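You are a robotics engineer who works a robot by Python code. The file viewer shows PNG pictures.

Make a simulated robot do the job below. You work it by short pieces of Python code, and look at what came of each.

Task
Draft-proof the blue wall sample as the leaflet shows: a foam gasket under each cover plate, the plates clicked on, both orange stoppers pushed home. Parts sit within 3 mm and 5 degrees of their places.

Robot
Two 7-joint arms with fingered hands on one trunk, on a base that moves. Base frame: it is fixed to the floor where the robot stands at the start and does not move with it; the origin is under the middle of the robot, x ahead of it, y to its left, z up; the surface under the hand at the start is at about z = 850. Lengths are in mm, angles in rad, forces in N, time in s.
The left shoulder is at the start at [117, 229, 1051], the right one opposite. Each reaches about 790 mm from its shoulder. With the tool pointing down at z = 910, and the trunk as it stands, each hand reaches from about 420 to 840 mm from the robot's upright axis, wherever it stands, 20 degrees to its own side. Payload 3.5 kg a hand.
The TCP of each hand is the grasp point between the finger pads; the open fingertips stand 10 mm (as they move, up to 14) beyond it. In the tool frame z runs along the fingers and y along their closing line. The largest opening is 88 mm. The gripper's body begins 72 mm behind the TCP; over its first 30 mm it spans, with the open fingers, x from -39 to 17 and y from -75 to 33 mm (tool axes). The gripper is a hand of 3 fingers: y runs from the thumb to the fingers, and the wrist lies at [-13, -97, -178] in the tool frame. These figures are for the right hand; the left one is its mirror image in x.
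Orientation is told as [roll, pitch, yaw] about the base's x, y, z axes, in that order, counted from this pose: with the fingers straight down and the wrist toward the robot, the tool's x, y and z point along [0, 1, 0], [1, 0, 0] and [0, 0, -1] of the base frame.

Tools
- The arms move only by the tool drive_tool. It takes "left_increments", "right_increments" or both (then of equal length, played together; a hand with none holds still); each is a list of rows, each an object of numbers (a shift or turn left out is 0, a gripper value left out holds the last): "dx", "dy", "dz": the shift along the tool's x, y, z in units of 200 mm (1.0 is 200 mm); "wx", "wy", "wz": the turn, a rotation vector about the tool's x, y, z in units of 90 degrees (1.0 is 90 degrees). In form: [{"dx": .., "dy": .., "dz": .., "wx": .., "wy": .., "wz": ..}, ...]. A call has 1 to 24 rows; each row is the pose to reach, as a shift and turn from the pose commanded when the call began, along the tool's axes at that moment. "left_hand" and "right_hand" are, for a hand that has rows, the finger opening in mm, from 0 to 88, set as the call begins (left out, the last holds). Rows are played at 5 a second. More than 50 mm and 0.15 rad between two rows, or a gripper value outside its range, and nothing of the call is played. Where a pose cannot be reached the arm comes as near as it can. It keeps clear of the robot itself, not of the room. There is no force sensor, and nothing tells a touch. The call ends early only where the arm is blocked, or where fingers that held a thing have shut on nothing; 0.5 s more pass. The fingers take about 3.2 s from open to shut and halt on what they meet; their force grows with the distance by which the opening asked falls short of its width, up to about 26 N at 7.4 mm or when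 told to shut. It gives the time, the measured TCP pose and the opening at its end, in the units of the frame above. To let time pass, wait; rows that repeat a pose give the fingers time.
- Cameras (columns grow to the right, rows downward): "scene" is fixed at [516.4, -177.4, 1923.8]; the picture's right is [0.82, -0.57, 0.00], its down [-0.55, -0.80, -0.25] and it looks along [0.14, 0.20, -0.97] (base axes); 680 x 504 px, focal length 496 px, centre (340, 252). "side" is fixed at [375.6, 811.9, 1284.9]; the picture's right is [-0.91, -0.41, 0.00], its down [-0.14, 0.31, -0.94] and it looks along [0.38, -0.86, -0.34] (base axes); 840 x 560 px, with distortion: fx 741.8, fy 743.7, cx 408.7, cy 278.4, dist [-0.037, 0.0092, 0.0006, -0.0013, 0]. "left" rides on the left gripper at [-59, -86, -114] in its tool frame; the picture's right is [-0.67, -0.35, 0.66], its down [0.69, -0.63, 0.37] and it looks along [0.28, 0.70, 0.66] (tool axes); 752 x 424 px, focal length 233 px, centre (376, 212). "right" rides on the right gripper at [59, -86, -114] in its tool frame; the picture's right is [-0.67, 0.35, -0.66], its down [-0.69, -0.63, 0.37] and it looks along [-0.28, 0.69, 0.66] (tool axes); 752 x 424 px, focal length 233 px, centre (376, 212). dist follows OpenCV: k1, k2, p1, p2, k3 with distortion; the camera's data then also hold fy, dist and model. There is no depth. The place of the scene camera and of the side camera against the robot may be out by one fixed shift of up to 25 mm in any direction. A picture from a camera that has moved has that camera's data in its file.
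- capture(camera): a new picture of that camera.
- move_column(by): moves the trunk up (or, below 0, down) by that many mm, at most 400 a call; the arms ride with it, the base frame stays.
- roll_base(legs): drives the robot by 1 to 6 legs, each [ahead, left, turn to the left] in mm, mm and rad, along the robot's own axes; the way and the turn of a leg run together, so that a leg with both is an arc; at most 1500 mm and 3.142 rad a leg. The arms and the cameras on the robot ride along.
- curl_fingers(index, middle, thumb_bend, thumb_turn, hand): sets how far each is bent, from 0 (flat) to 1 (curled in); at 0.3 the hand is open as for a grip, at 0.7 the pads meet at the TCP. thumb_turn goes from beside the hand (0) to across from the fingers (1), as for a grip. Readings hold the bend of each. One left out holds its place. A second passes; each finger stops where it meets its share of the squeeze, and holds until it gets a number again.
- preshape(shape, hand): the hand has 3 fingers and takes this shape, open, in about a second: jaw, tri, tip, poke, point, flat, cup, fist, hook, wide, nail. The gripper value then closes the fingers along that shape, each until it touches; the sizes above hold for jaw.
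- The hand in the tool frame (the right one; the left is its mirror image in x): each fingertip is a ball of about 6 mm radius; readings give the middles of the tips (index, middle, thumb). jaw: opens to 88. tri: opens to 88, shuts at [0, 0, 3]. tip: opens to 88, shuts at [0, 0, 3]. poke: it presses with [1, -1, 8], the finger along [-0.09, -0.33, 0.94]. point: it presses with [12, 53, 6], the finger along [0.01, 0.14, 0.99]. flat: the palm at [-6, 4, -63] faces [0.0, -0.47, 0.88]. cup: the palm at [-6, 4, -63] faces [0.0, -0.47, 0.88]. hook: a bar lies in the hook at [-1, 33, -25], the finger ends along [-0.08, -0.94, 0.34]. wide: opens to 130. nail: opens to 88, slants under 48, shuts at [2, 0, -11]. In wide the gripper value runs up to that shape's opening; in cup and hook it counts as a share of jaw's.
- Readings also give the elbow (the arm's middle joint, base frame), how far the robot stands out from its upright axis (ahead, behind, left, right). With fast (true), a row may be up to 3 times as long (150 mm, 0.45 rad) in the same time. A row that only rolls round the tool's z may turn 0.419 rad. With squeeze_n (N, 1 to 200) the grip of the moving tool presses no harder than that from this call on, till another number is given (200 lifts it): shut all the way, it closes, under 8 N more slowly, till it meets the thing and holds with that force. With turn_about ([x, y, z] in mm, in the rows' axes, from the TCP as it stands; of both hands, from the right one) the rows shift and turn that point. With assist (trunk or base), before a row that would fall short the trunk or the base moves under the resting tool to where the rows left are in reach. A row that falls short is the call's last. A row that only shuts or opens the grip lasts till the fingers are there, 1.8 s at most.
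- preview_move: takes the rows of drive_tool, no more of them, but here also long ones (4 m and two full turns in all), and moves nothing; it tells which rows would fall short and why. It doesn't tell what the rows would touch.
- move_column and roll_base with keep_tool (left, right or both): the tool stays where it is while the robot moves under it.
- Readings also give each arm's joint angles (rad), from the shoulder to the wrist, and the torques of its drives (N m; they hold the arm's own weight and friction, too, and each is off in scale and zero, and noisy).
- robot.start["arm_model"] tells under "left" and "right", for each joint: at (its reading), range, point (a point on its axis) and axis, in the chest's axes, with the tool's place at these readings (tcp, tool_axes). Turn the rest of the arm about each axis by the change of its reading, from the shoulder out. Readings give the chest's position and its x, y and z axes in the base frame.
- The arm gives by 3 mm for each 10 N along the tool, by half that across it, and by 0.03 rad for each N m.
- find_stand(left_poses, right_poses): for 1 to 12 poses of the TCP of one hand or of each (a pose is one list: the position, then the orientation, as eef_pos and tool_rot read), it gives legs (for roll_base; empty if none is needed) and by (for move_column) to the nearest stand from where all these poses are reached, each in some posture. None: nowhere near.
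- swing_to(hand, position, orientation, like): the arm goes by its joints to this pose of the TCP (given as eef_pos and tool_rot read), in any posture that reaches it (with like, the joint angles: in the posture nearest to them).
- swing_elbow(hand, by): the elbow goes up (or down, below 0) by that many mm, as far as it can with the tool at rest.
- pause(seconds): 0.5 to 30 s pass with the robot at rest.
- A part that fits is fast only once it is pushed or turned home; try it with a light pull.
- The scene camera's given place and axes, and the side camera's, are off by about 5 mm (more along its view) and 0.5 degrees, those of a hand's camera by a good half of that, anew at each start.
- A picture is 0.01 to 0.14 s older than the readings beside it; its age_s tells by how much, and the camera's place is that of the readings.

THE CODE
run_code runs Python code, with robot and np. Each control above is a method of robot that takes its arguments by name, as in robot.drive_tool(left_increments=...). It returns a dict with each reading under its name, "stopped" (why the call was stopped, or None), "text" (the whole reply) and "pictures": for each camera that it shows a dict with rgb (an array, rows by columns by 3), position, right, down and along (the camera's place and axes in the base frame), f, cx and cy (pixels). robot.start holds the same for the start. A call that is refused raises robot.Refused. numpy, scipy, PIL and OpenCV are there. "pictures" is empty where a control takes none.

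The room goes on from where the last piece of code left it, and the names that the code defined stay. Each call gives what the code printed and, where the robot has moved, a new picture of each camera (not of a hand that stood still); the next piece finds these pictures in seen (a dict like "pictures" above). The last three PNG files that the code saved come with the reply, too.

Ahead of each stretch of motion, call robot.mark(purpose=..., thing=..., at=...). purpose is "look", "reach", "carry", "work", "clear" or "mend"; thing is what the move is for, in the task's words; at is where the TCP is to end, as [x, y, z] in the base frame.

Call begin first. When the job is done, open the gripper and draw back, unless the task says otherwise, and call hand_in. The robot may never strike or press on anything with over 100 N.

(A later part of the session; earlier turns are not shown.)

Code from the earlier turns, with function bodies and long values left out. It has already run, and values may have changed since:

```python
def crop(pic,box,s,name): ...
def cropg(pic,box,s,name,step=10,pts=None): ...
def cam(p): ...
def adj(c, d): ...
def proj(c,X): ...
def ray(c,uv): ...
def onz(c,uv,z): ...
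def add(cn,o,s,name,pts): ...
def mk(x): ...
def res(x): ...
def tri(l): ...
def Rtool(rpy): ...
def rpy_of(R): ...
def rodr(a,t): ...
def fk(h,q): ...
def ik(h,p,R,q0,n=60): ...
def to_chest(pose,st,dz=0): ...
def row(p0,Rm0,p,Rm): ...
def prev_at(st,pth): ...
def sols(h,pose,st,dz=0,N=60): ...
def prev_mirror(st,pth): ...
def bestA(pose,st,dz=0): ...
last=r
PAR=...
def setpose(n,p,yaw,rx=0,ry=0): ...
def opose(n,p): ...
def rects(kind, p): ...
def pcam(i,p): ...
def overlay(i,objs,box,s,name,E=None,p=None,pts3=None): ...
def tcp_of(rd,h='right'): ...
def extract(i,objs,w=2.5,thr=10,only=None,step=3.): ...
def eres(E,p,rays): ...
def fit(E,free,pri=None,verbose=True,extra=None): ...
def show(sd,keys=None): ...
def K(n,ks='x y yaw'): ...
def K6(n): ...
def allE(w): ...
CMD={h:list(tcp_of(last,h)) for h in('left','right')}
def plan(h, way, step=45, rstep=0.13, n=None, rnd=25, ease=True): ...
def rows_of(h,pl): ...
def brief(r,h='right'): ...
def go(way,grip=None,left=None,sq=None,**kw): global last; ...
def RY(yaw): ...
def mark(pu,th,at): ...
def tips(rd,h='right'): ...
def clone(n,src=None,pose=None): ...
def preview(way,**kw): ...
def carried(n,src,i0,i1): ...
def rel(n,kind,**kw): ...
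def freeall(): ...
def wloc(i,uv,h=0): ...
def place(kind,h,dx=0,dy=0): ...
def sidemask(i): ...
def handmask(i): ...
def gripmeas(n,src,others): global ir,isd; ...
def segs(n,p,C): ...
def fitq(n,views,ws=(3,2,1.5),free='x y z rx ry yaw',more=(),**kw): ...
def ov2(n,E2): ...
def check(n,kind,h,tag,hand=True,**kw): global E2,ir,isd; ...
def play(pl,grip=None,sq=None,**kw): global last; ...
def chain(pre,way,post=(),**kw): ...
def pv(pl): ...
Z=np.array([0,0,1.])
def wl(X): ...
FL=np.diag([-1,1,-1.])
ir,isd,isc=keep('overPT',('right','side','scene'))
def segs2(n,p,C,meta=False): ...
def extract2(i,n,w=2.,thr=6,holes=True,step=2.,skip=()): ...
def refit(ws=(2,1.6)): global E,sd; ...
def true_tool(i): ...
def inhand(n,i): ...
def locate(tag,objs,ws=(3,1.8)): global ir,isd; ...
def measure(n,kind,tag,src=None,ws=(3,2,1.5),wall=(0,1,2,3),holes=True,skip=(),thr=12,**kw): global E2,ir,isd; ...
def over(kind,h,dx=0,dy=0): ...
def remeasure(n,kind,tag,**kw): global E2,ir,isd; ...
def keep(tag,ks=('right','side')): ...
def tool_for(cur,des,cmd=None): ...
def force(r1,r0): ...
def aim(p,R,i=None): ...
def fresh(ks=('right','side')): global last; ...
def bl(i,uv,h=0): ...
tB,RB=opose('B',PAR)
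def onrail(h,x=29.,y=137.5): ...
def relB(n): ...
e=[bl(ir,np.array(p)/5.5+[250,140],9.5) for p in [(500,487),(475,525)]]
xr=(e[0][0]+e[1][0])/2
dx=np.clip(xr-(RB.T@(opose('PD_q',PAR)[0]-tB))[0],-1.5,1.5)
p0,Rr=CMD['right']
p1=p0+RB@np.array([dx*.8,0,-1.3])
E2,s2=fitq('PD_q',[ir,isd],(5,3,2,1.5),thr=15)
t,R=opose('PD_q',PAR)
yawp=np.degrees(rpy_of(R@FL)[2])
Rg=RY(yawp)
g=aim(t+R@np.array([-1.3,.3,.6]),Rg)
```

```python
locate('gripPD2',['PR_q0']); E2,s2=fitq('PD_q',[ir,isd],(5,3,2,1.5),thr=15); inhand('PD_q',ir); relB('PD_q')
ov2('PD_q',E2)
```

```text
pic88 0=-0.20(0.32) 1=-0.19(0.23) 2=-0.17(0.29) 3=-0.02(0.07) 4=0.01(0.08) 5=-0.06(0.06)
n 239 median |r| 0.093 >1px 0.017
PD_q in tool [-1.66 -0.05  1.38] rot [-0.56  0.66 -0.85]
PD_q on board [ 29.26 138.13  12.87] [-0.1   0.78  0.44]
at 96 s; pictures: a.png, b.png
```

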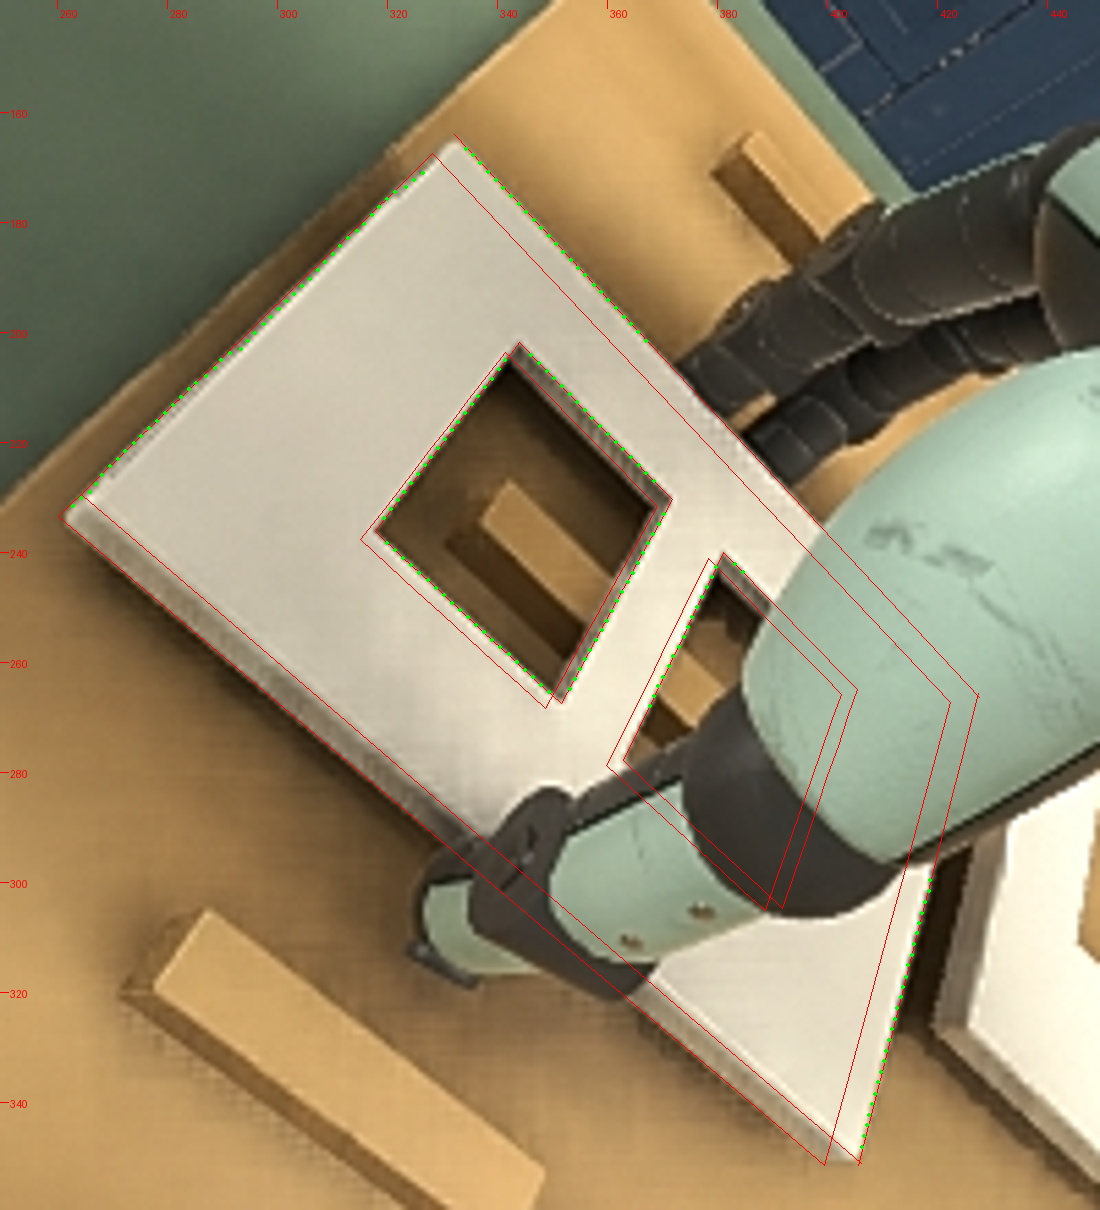

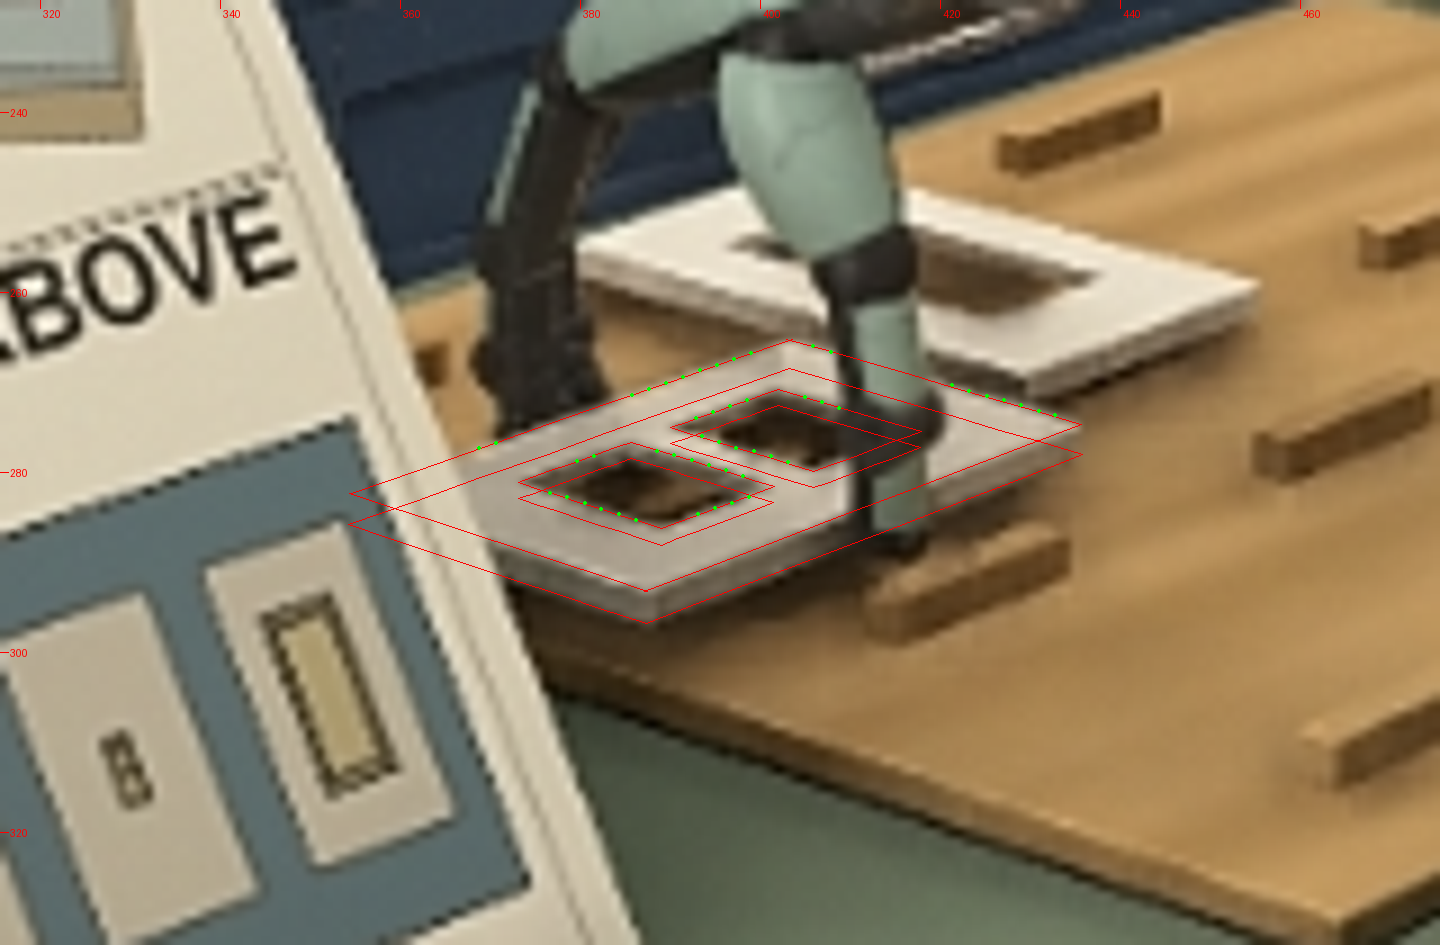

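```python
cur=opose('PD_q',PAR); p1,R1=tool_for(cur,place('D',16.5),cmd=true_tool(ir)); p0,Rr=CMD['right']
pl=chain([(p0+3*Z,Rr),(p0+11*Z,Rr)],[(p0+[-5,0,45],Rr),([750,-145,940],RY(0)),([660,-10,958],RY(35)),(p1+[-14,-50,40],R1),(p1+22*Z,R1),(p1+6*Z,R1)],[(p1,R1)],rnd=20)
if pv(pl):
    mark('carry','cover plate for the outlet',p1-7*Z); r=play(pl)
```

```text
21 every row is in reach
t 100.4 stopped None pos [712.6 349.6 916.1] rpy [-1.03 -0.52 75.06] err [-1.35  2.08  1.12] [-0.12 -0.34  0.03] w 65.2 tips [[5.6, 38.1, 2.7], [-9.2, 37.2, 3.7], [-1.0, -39.6, 1.7]] 
   q [2.185, 0.586, -1.651, 1.424, 2.051, -0.833, 0.424] tau [14.52, 5.04, 5.48, -2.1, -0.08, 0.34, 0.07] elbow [633.1, -26.0, 1140.8] chest [239.7, 127.2, 1031.1]
at 100 s; pictures: scene, right, side
```

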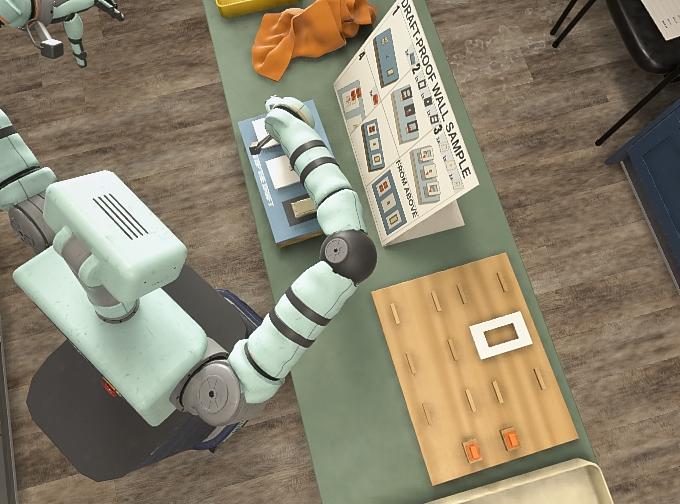

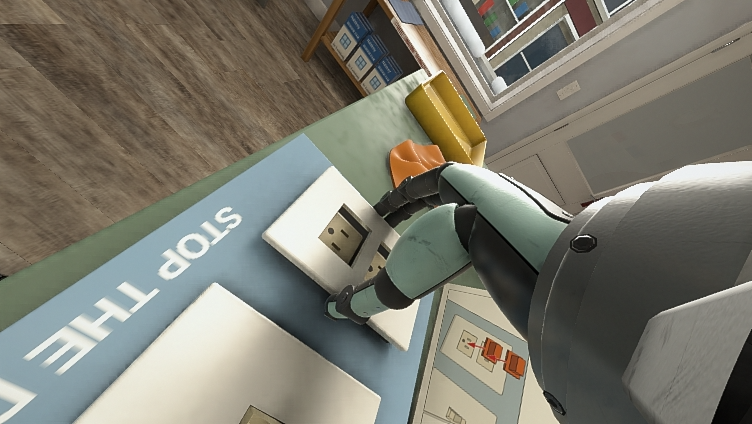

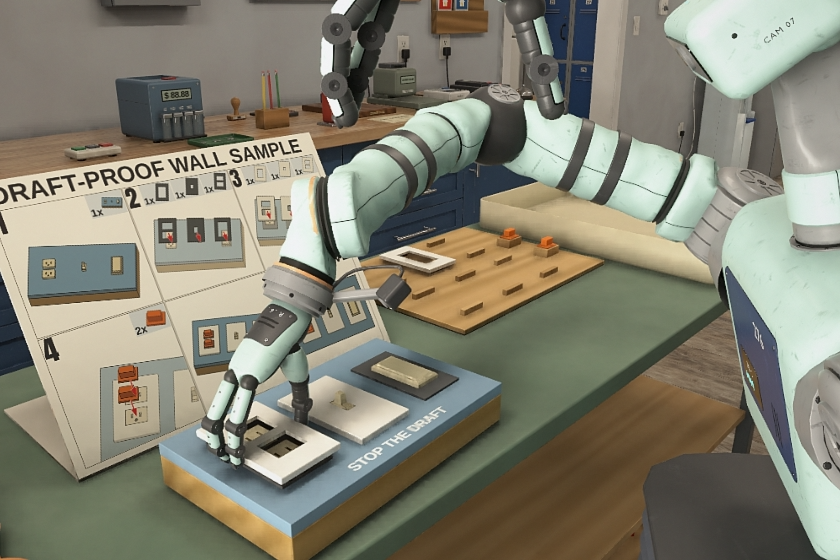

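```python
PLACED=[]; PLATES=['PT_qp']
measure('PD_q','D','hovPD',holes=False)
```

```text
pic90 0=0.87(0.26) 1=-0.21(0.18) 2=0.12(0.15) 3=0.00(0.07) 4=-0.03(0.08) 5=0.03(0.07)
carried: PD_q rel. to place [-1.54  1.57 17.73] rot [ 0.02 -0.3  -0.03]
n 138 median |r| 0.06 >1px 0.007
PD_q rel. to place [-1.24  1.58 18.05] rot [-0.08 -0.48  0.46]
sd [0.14 0.33 0.13 0.51 0.16 0.25]
PD_q in tool [-1.96 -0.05  1.07] rot [-0.65  0.49 -0.36]
at 100 s; pictures: a.png, b.png
```

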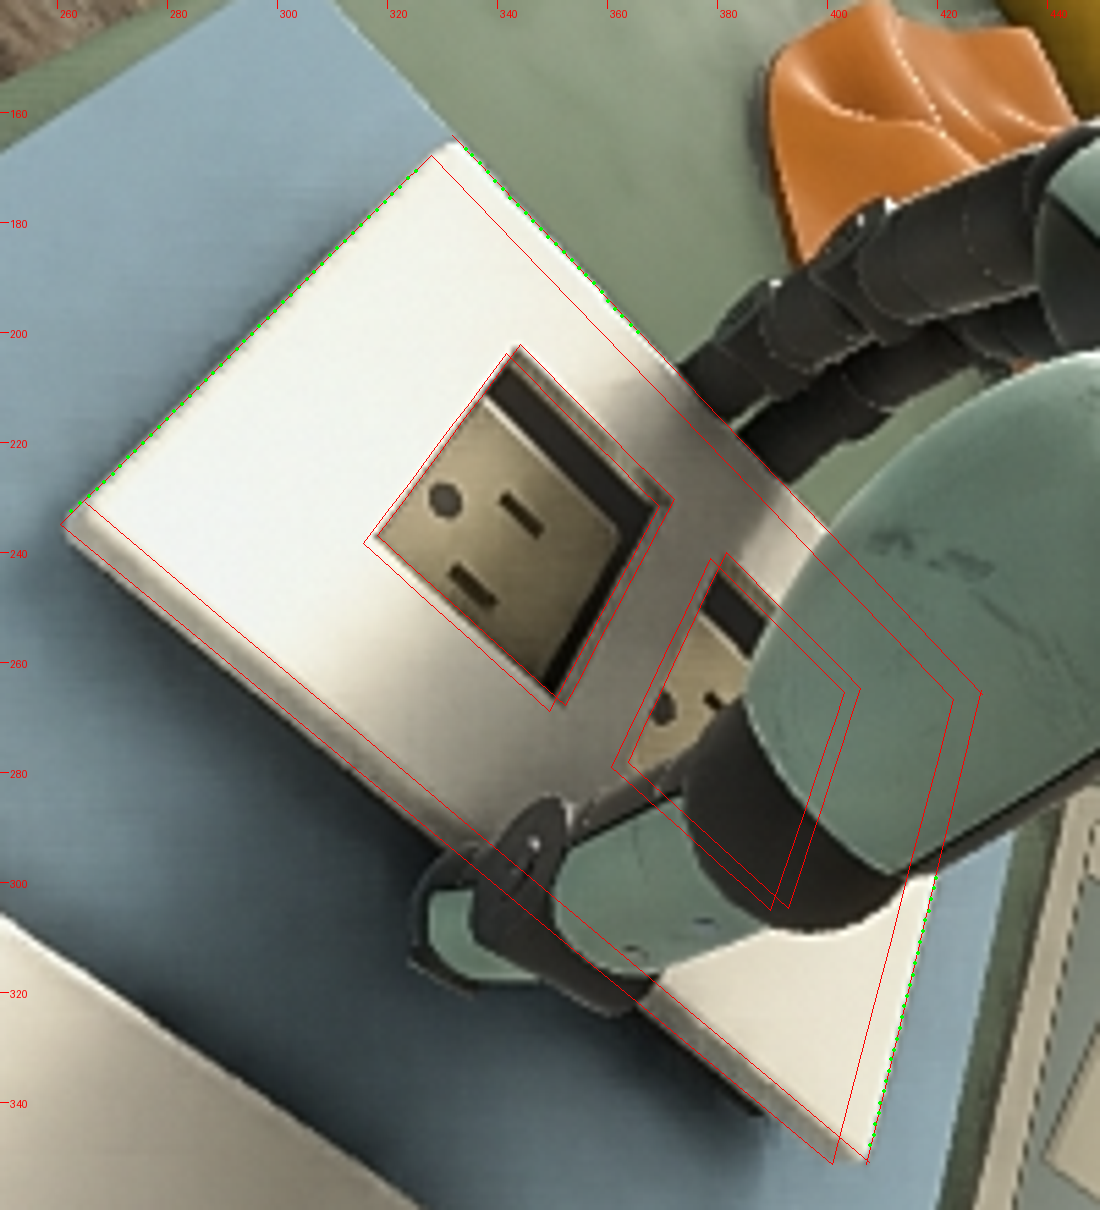

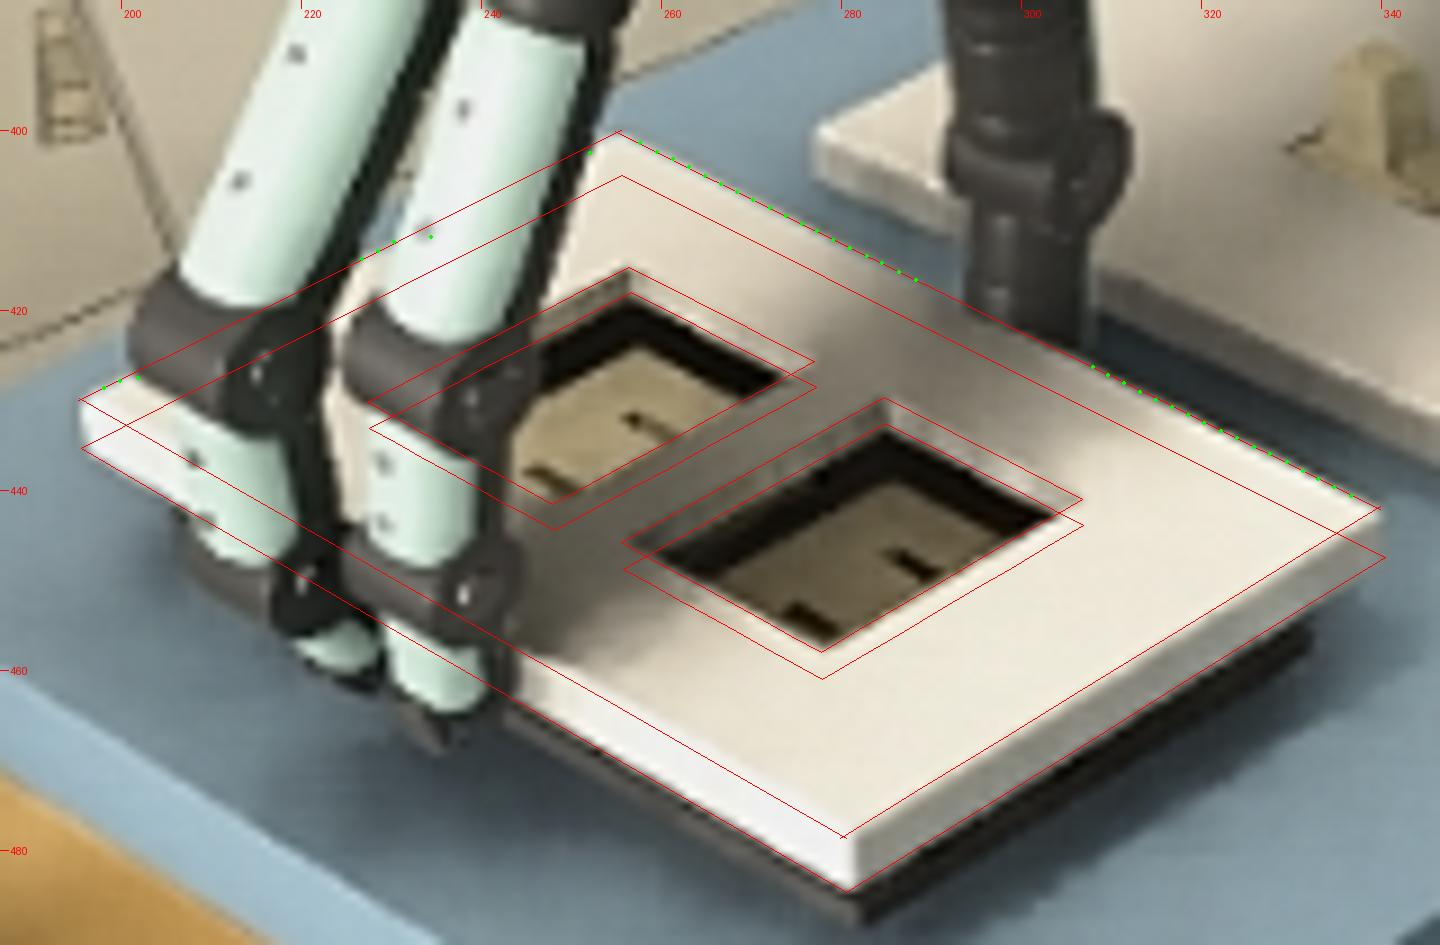

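```python
import inspect
cur=opose('PD_q',PAR); IFREE=ir
pl=[tool_for(cur,place('D',h)) for h in (16,13.5)]
mark('carry','outlet cover plate',tool_for(cur,place('D',9))[0])
rD0=last
r=play(pl); force(r,rD0)
```

```text
t 101.7 stopped None pos [713.  347.2 912. ] rpy [-0.46 -0.57 74.43] err [-1.71  1.53  1.57] [-0.13 -0.25 -0.13] w 65.2 tips [[5.6, 38.1, 2.7], [-9.2, 37.2, 3.7], [-1.0, -39.6, 1.7]] 
   q [2.175, 0.593, -1.655, 1.433, 2.04, -0.82, 0.433] tau [14.52, 5.1, 5.79, -1.85, -0.06, 0.34, 0.07] elbow [632.9, -29.4, 1142.2] chest [240.1, 127.0, 1031.0]
force on hand [ 0.56  0.44 -0.43]
at 102 s; pictures: scene, right, side
```

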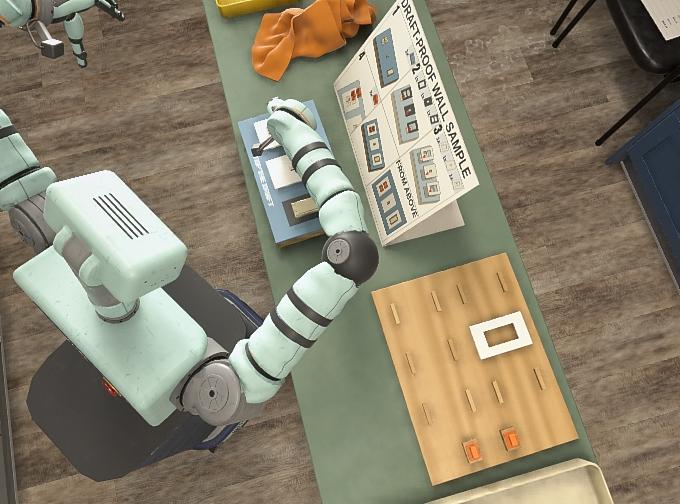

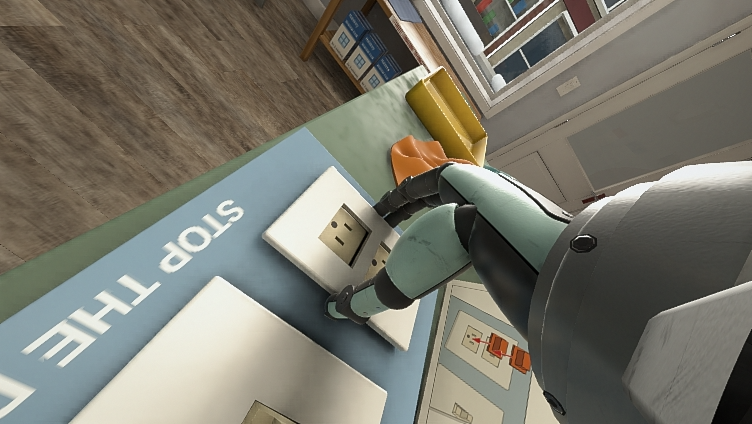

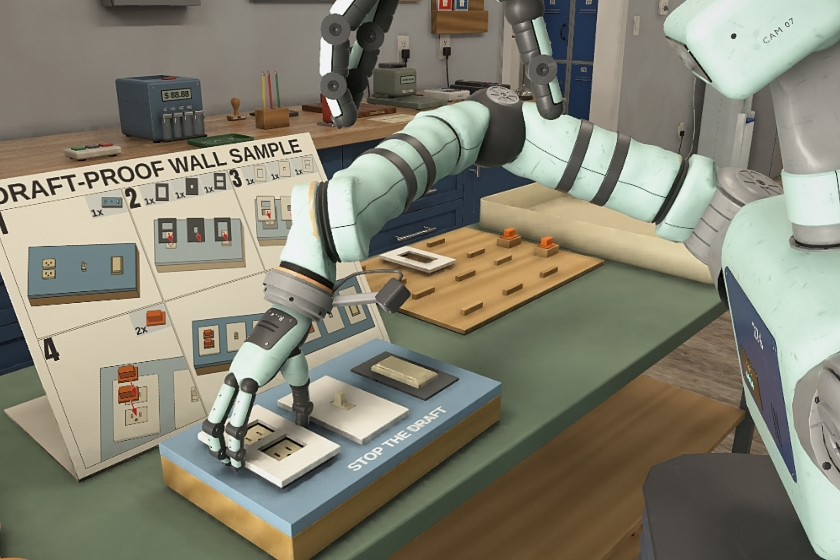

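```python
measure('PD_q','D','lowPD')
```

```text
pic92 0=1.55(0.25) 1=-0.22(0.17) 2=0.67(0.14) 3=-0.05(0.07) 4=-0.04(0.08) 5=0.04(0.07)
carried: PD_q rel. to place [ 0.8  -0.54 12.88] rot [-0.12 -0.   -0.03]
n 257 median |r| 0.101 >1px 0.004
PD_q rel. to place [ 0.71 -0.92 12.89] rot [ 0.4  -0.21  0.18]
sd [0.07 0.09 0.07 0.2  0.12 0.17]
PD_q in tool [-1.86 -0.43  1.05] rot [-0.14  0.28 -0.14]
at 102 s; pictures: a.png, b.png
```

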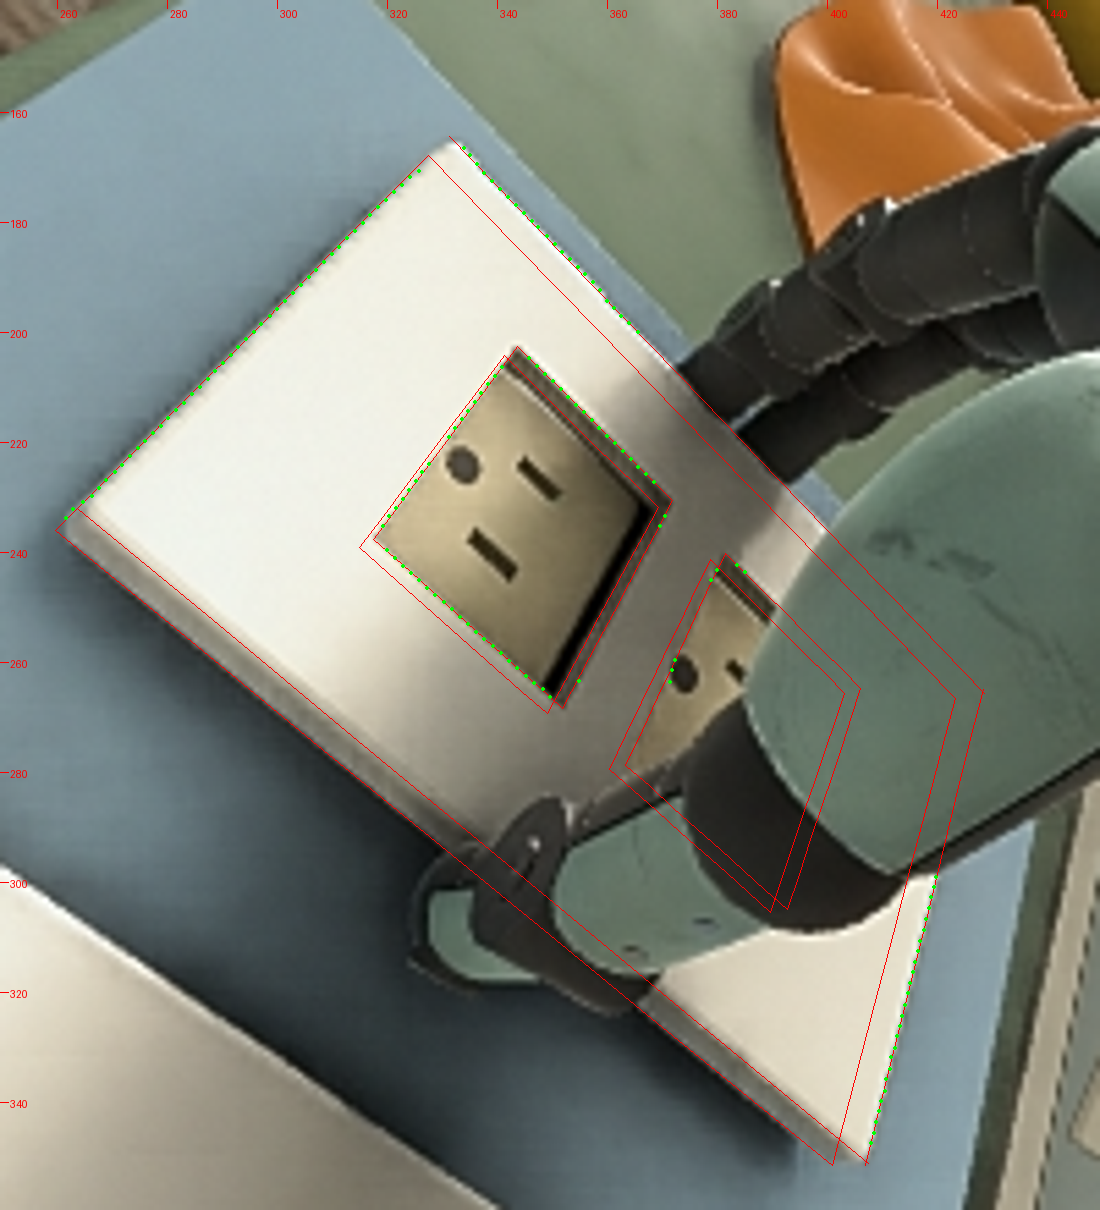

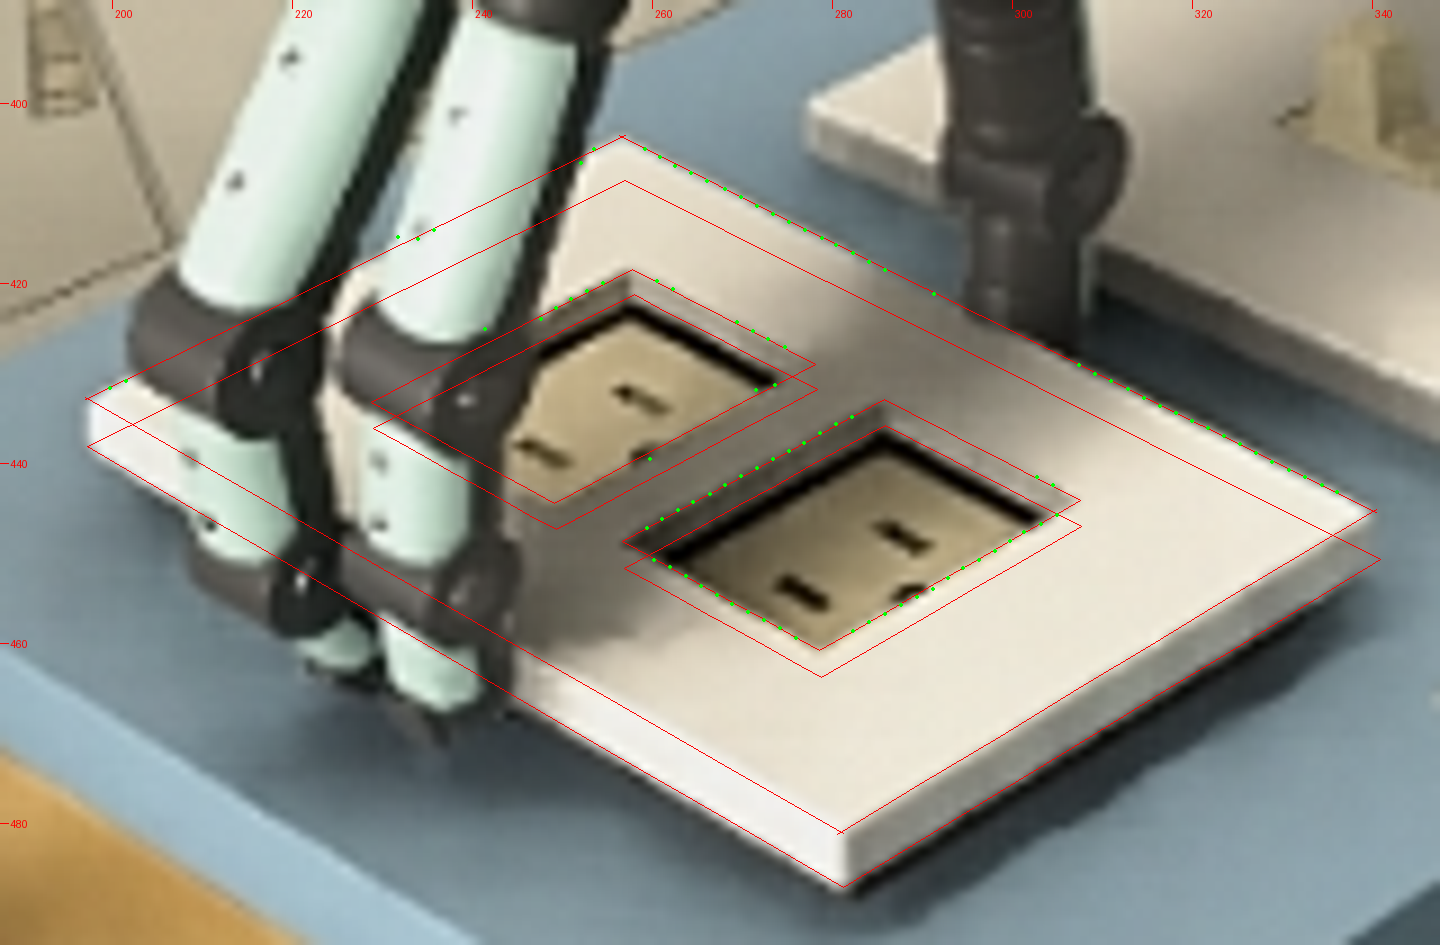

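```python
cur=opose('PD_q',PAR); IFREE=ir; rD0=last
pl=[tool_for(cur,place('D',h,0.15,-0.25)) for h in (12.6,11,9.3)]
r=play(pl); force(r,rD0)
```

```text
t 102.6 stopped None pos [714.  346.4 907.6] rpy [-0.29 -0.06 74.43] err [-0.35 -0.08  0.75] [-0.25 -0.25  0.05] w 66.0 tips [[5.6, 38.1, 2.7], [-9.2, 39.0, 3.1], [0.4, -39.3, 3.0]] 
   q [2.169, 0.586, -1.655, 1.422, 2.049, -0.829, 0.428] tau [13.27, 4.1, 4.7, -1.84, -0.07, -0.04, -0.01] elbow [630.5, -31.1, 1139.8] chest [239.7, 127.1, 1031.1]
force on hand [-0.43 -0.59  3.2 ]
at 103 s; pictures: scene, side
```

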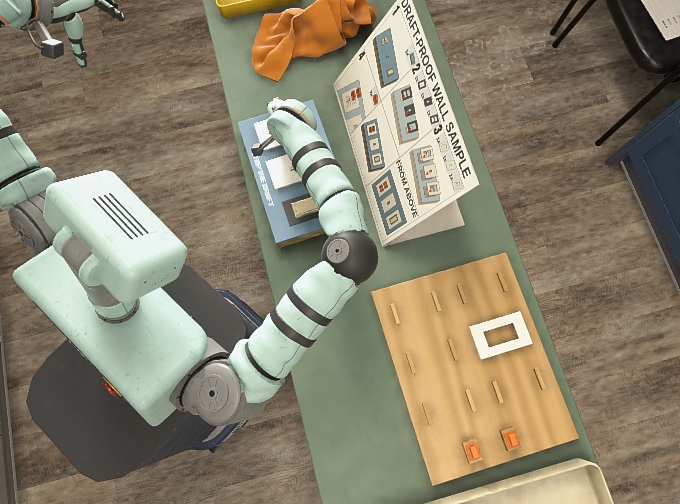

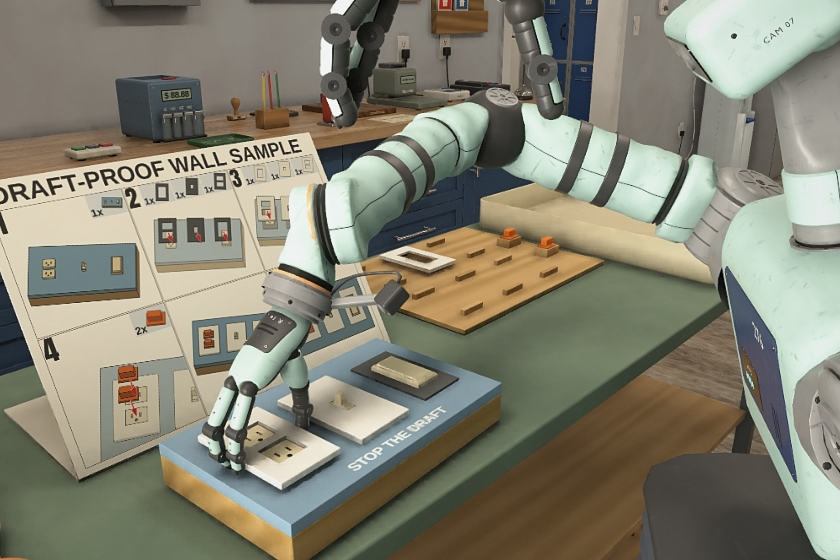

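```python
measure('PD_q','D','downPD')
```

```text
pic94 0=2.14(0.25) 1=0.69(0.16) 2=-0.38(0.13) 3=-0.01(0.07) 4=-0.07(0.08) 5=0.01(0.07)
carried: PD_q rel. to place [ 0.76 -1.04 10.3 ] rot [-0.1  -0.04  0.17]
n 272 median |r| 0.098 >1px 0.015
PD_q rel. to place [ 0.69 -0.78 10.73] rot [ 0.07 -0.07  0.03]
sd [0.07 0.09 0.07 0.2  0.12 0.17]
PD_q in tool [-1.8  -0.16  0.62] rot [ 0.03  0.25 -0.28]
at 103 s; pictures: a.png, b.png
```

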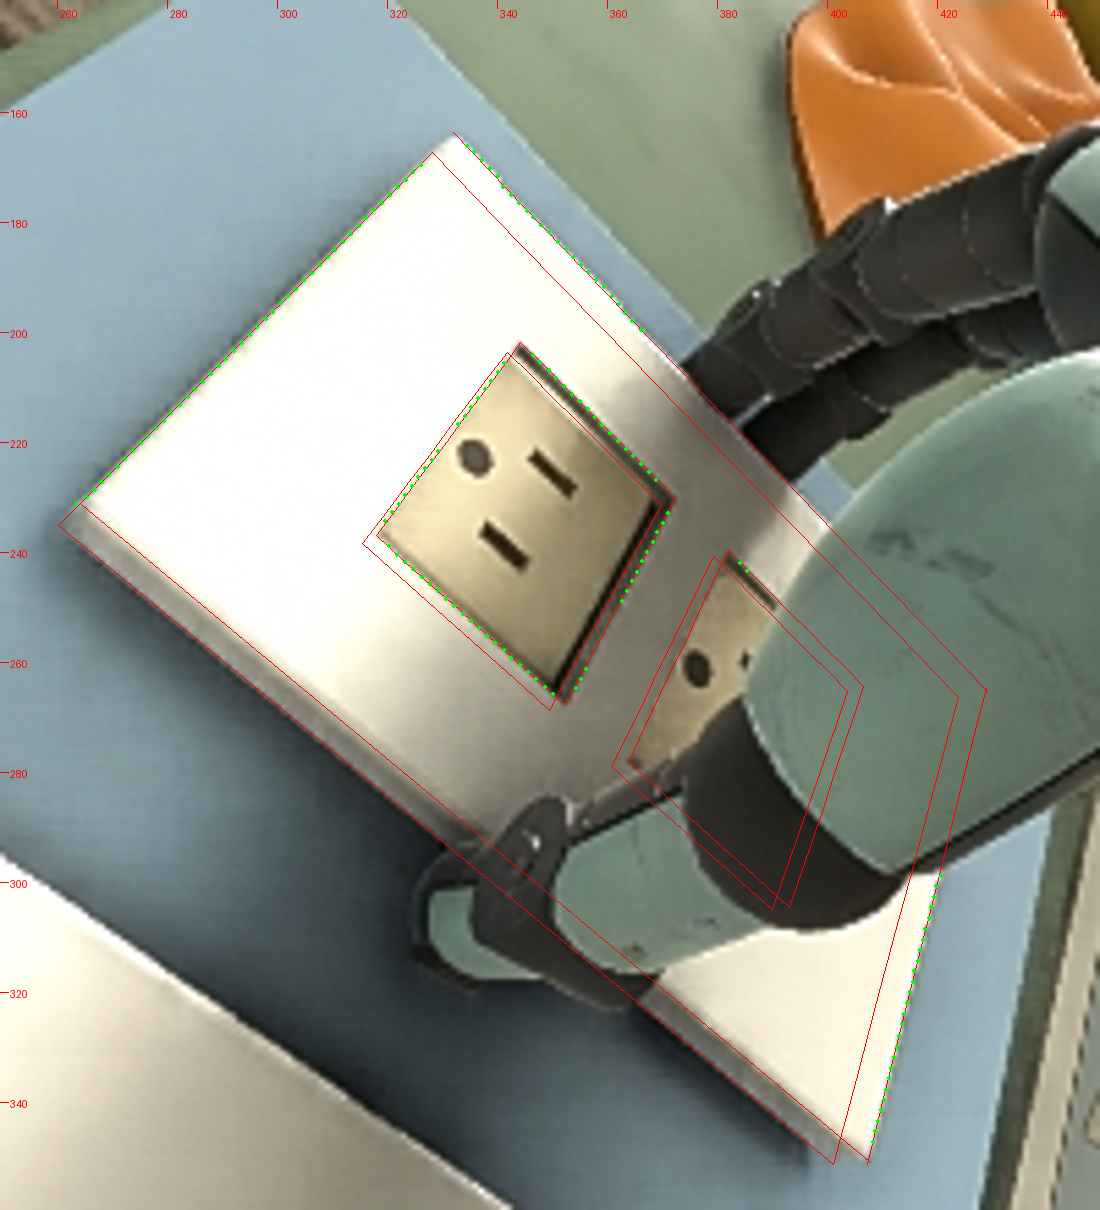

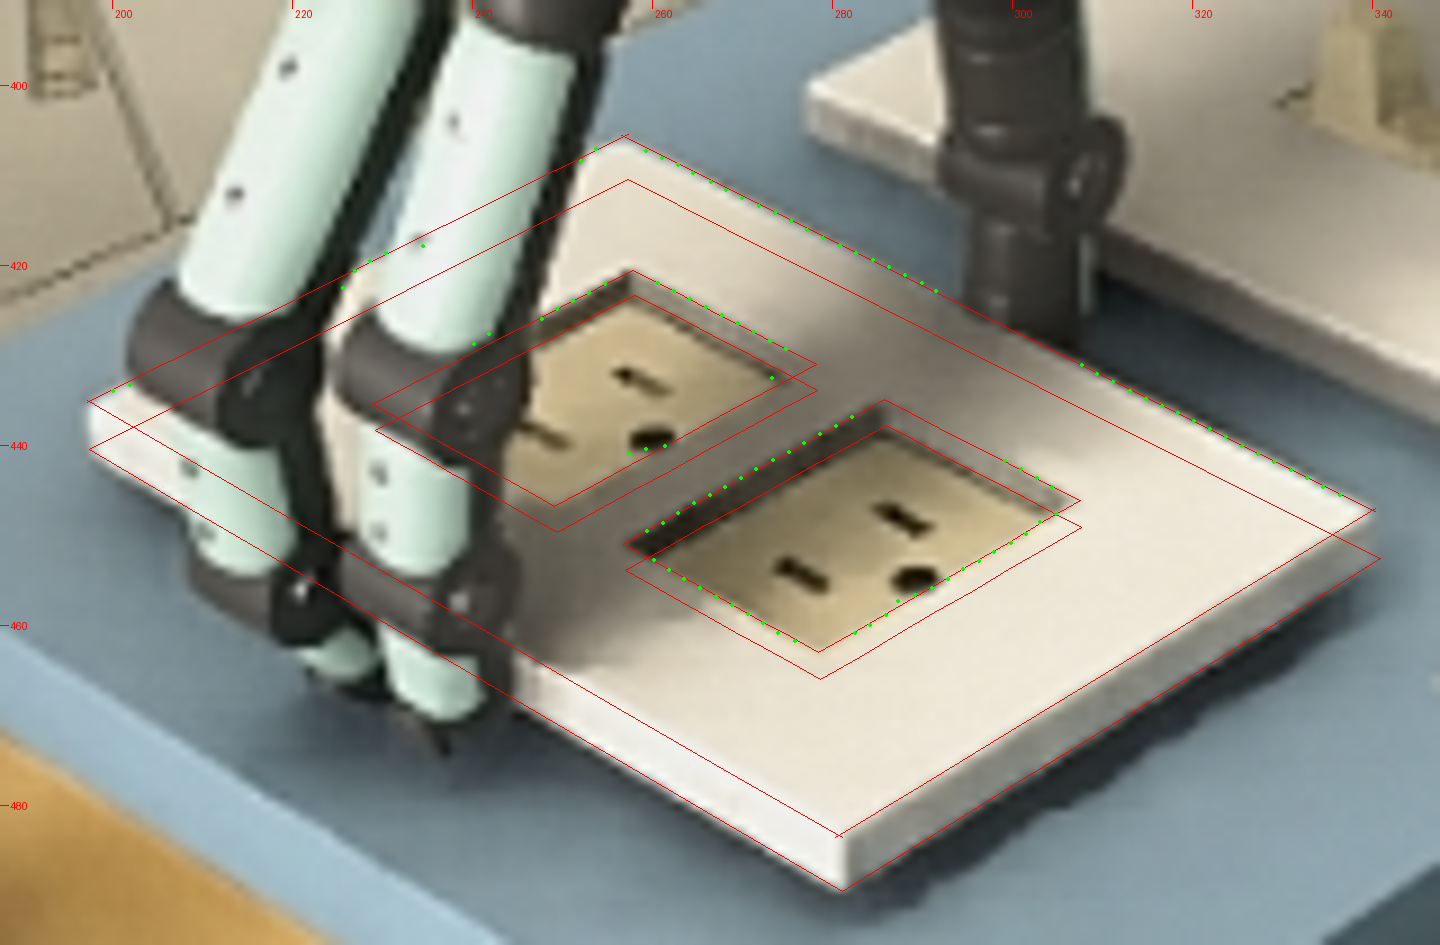

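```python
print({k:round(v,2) for k,v in PAR.items() if k.startswith('PD') and not k.startswith('PD_')})
mark('work','outlet cover plate',over('D',11.5,-0.5,-0.3)[0])
p,R=CMD['right']
play([(p+Z*1.2,R)],grip=77)
play([over('D',17,-0.8,-0.3),over('D',23,-0.8,-0.3)])
```

```text
{'PD.x': 855.5, 'PD.y': -183.6, 'PD.z': 869.9, 'PD.rx': 6.2, 'PD.ry': 0.0, 'PD.yaw': 71.8}
t 103.3 stopped None pos [714.  346.3 907.5] rpy [-0.17  0.06 74.48] err [-0.35 -0.18 -0.55] [-0.33 -0.11  0.11] w 71.1 tips [[4.2, 40.7, 3.8], [-8.2, 41.2, 2.0], [0.7, -41.9, 3.2]] 
   q [2.171, 0.588, -1.653, 1.424, 2.049, -0.831, 0.428] tau [15.15, 4.94, 5.54, -1.82, -0.04, 0.18, 0.09] elbow [630.5, -31.1, 1139.8] chest [240.1, 127.1, 1031.0]
t 104.3 stopped None pos [714.7 345.2 919.4] rpy [ 0.34 -0.11 74.37] err [-0.4  -0.58 -0.11] [0.03 0.03 0.14] w 77.5 tips [[5.2, 45.1, 3.1], [-9.2, 43.7, 2.2], [-0.3, -44.8, 2.6]] 
   q [2.176, 0.595, -1.632, 1.412, 2.086, -0.86, 0.414] tau [15.24, 5.13, 5.58, -2.0, -0.13, 0.38, 0.07] elbow [630.9, -30.1, 1141.6] chest [239.9, 127.0, 1031.1]
at 104 s; pictures: scene, right, side
```

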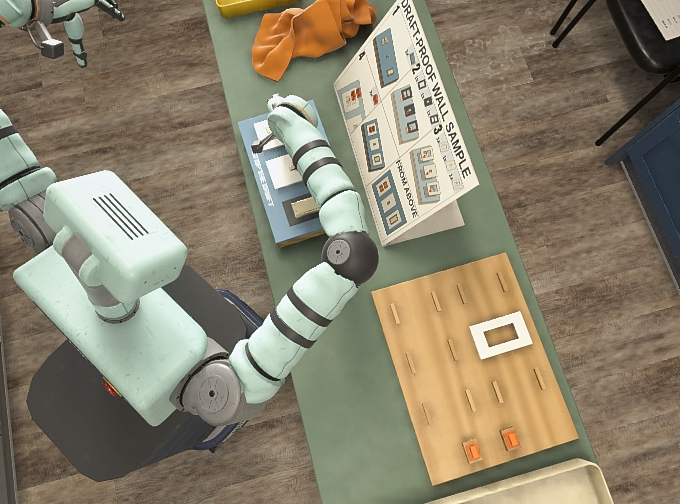

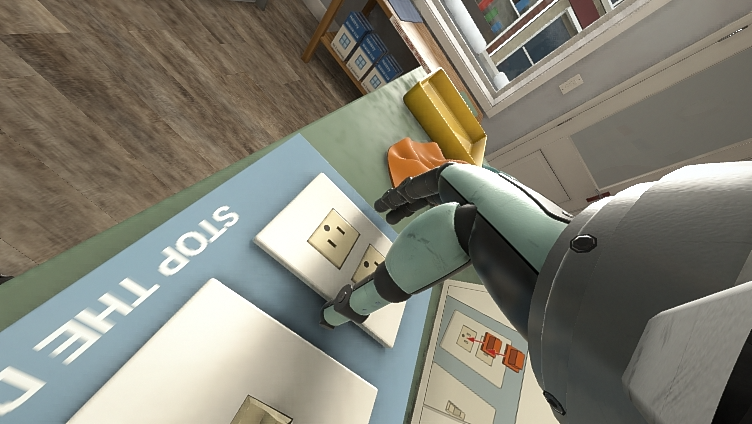

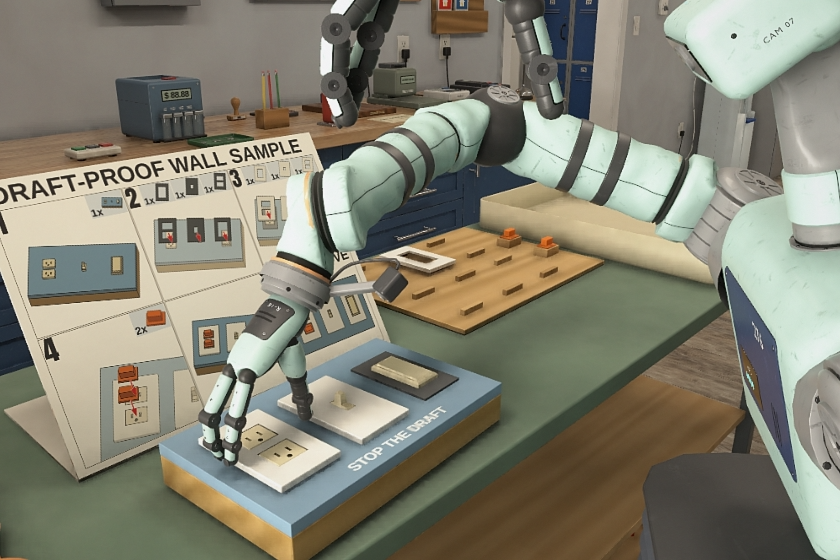

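```python
clone('PD_qp',pose=place('D',8.4,0.6,-0.7)); remeasure('PD_qp','D','relPD'); print(wl(true_tool(ir)[0]))
```

```text
n 164 median |r| 0.051 >1px 0.0
PD_qp rel. to place [ 0.06 -0.02  8.42] rot [-0.07  0.15 -0.12]
PD_qp in tool [-0.62  0.85 13.99] rot [-0.22 -0.05 -0.43]
[-0.3  94.29 22.41]
at 104 s; pictures: a.png, b.png
```

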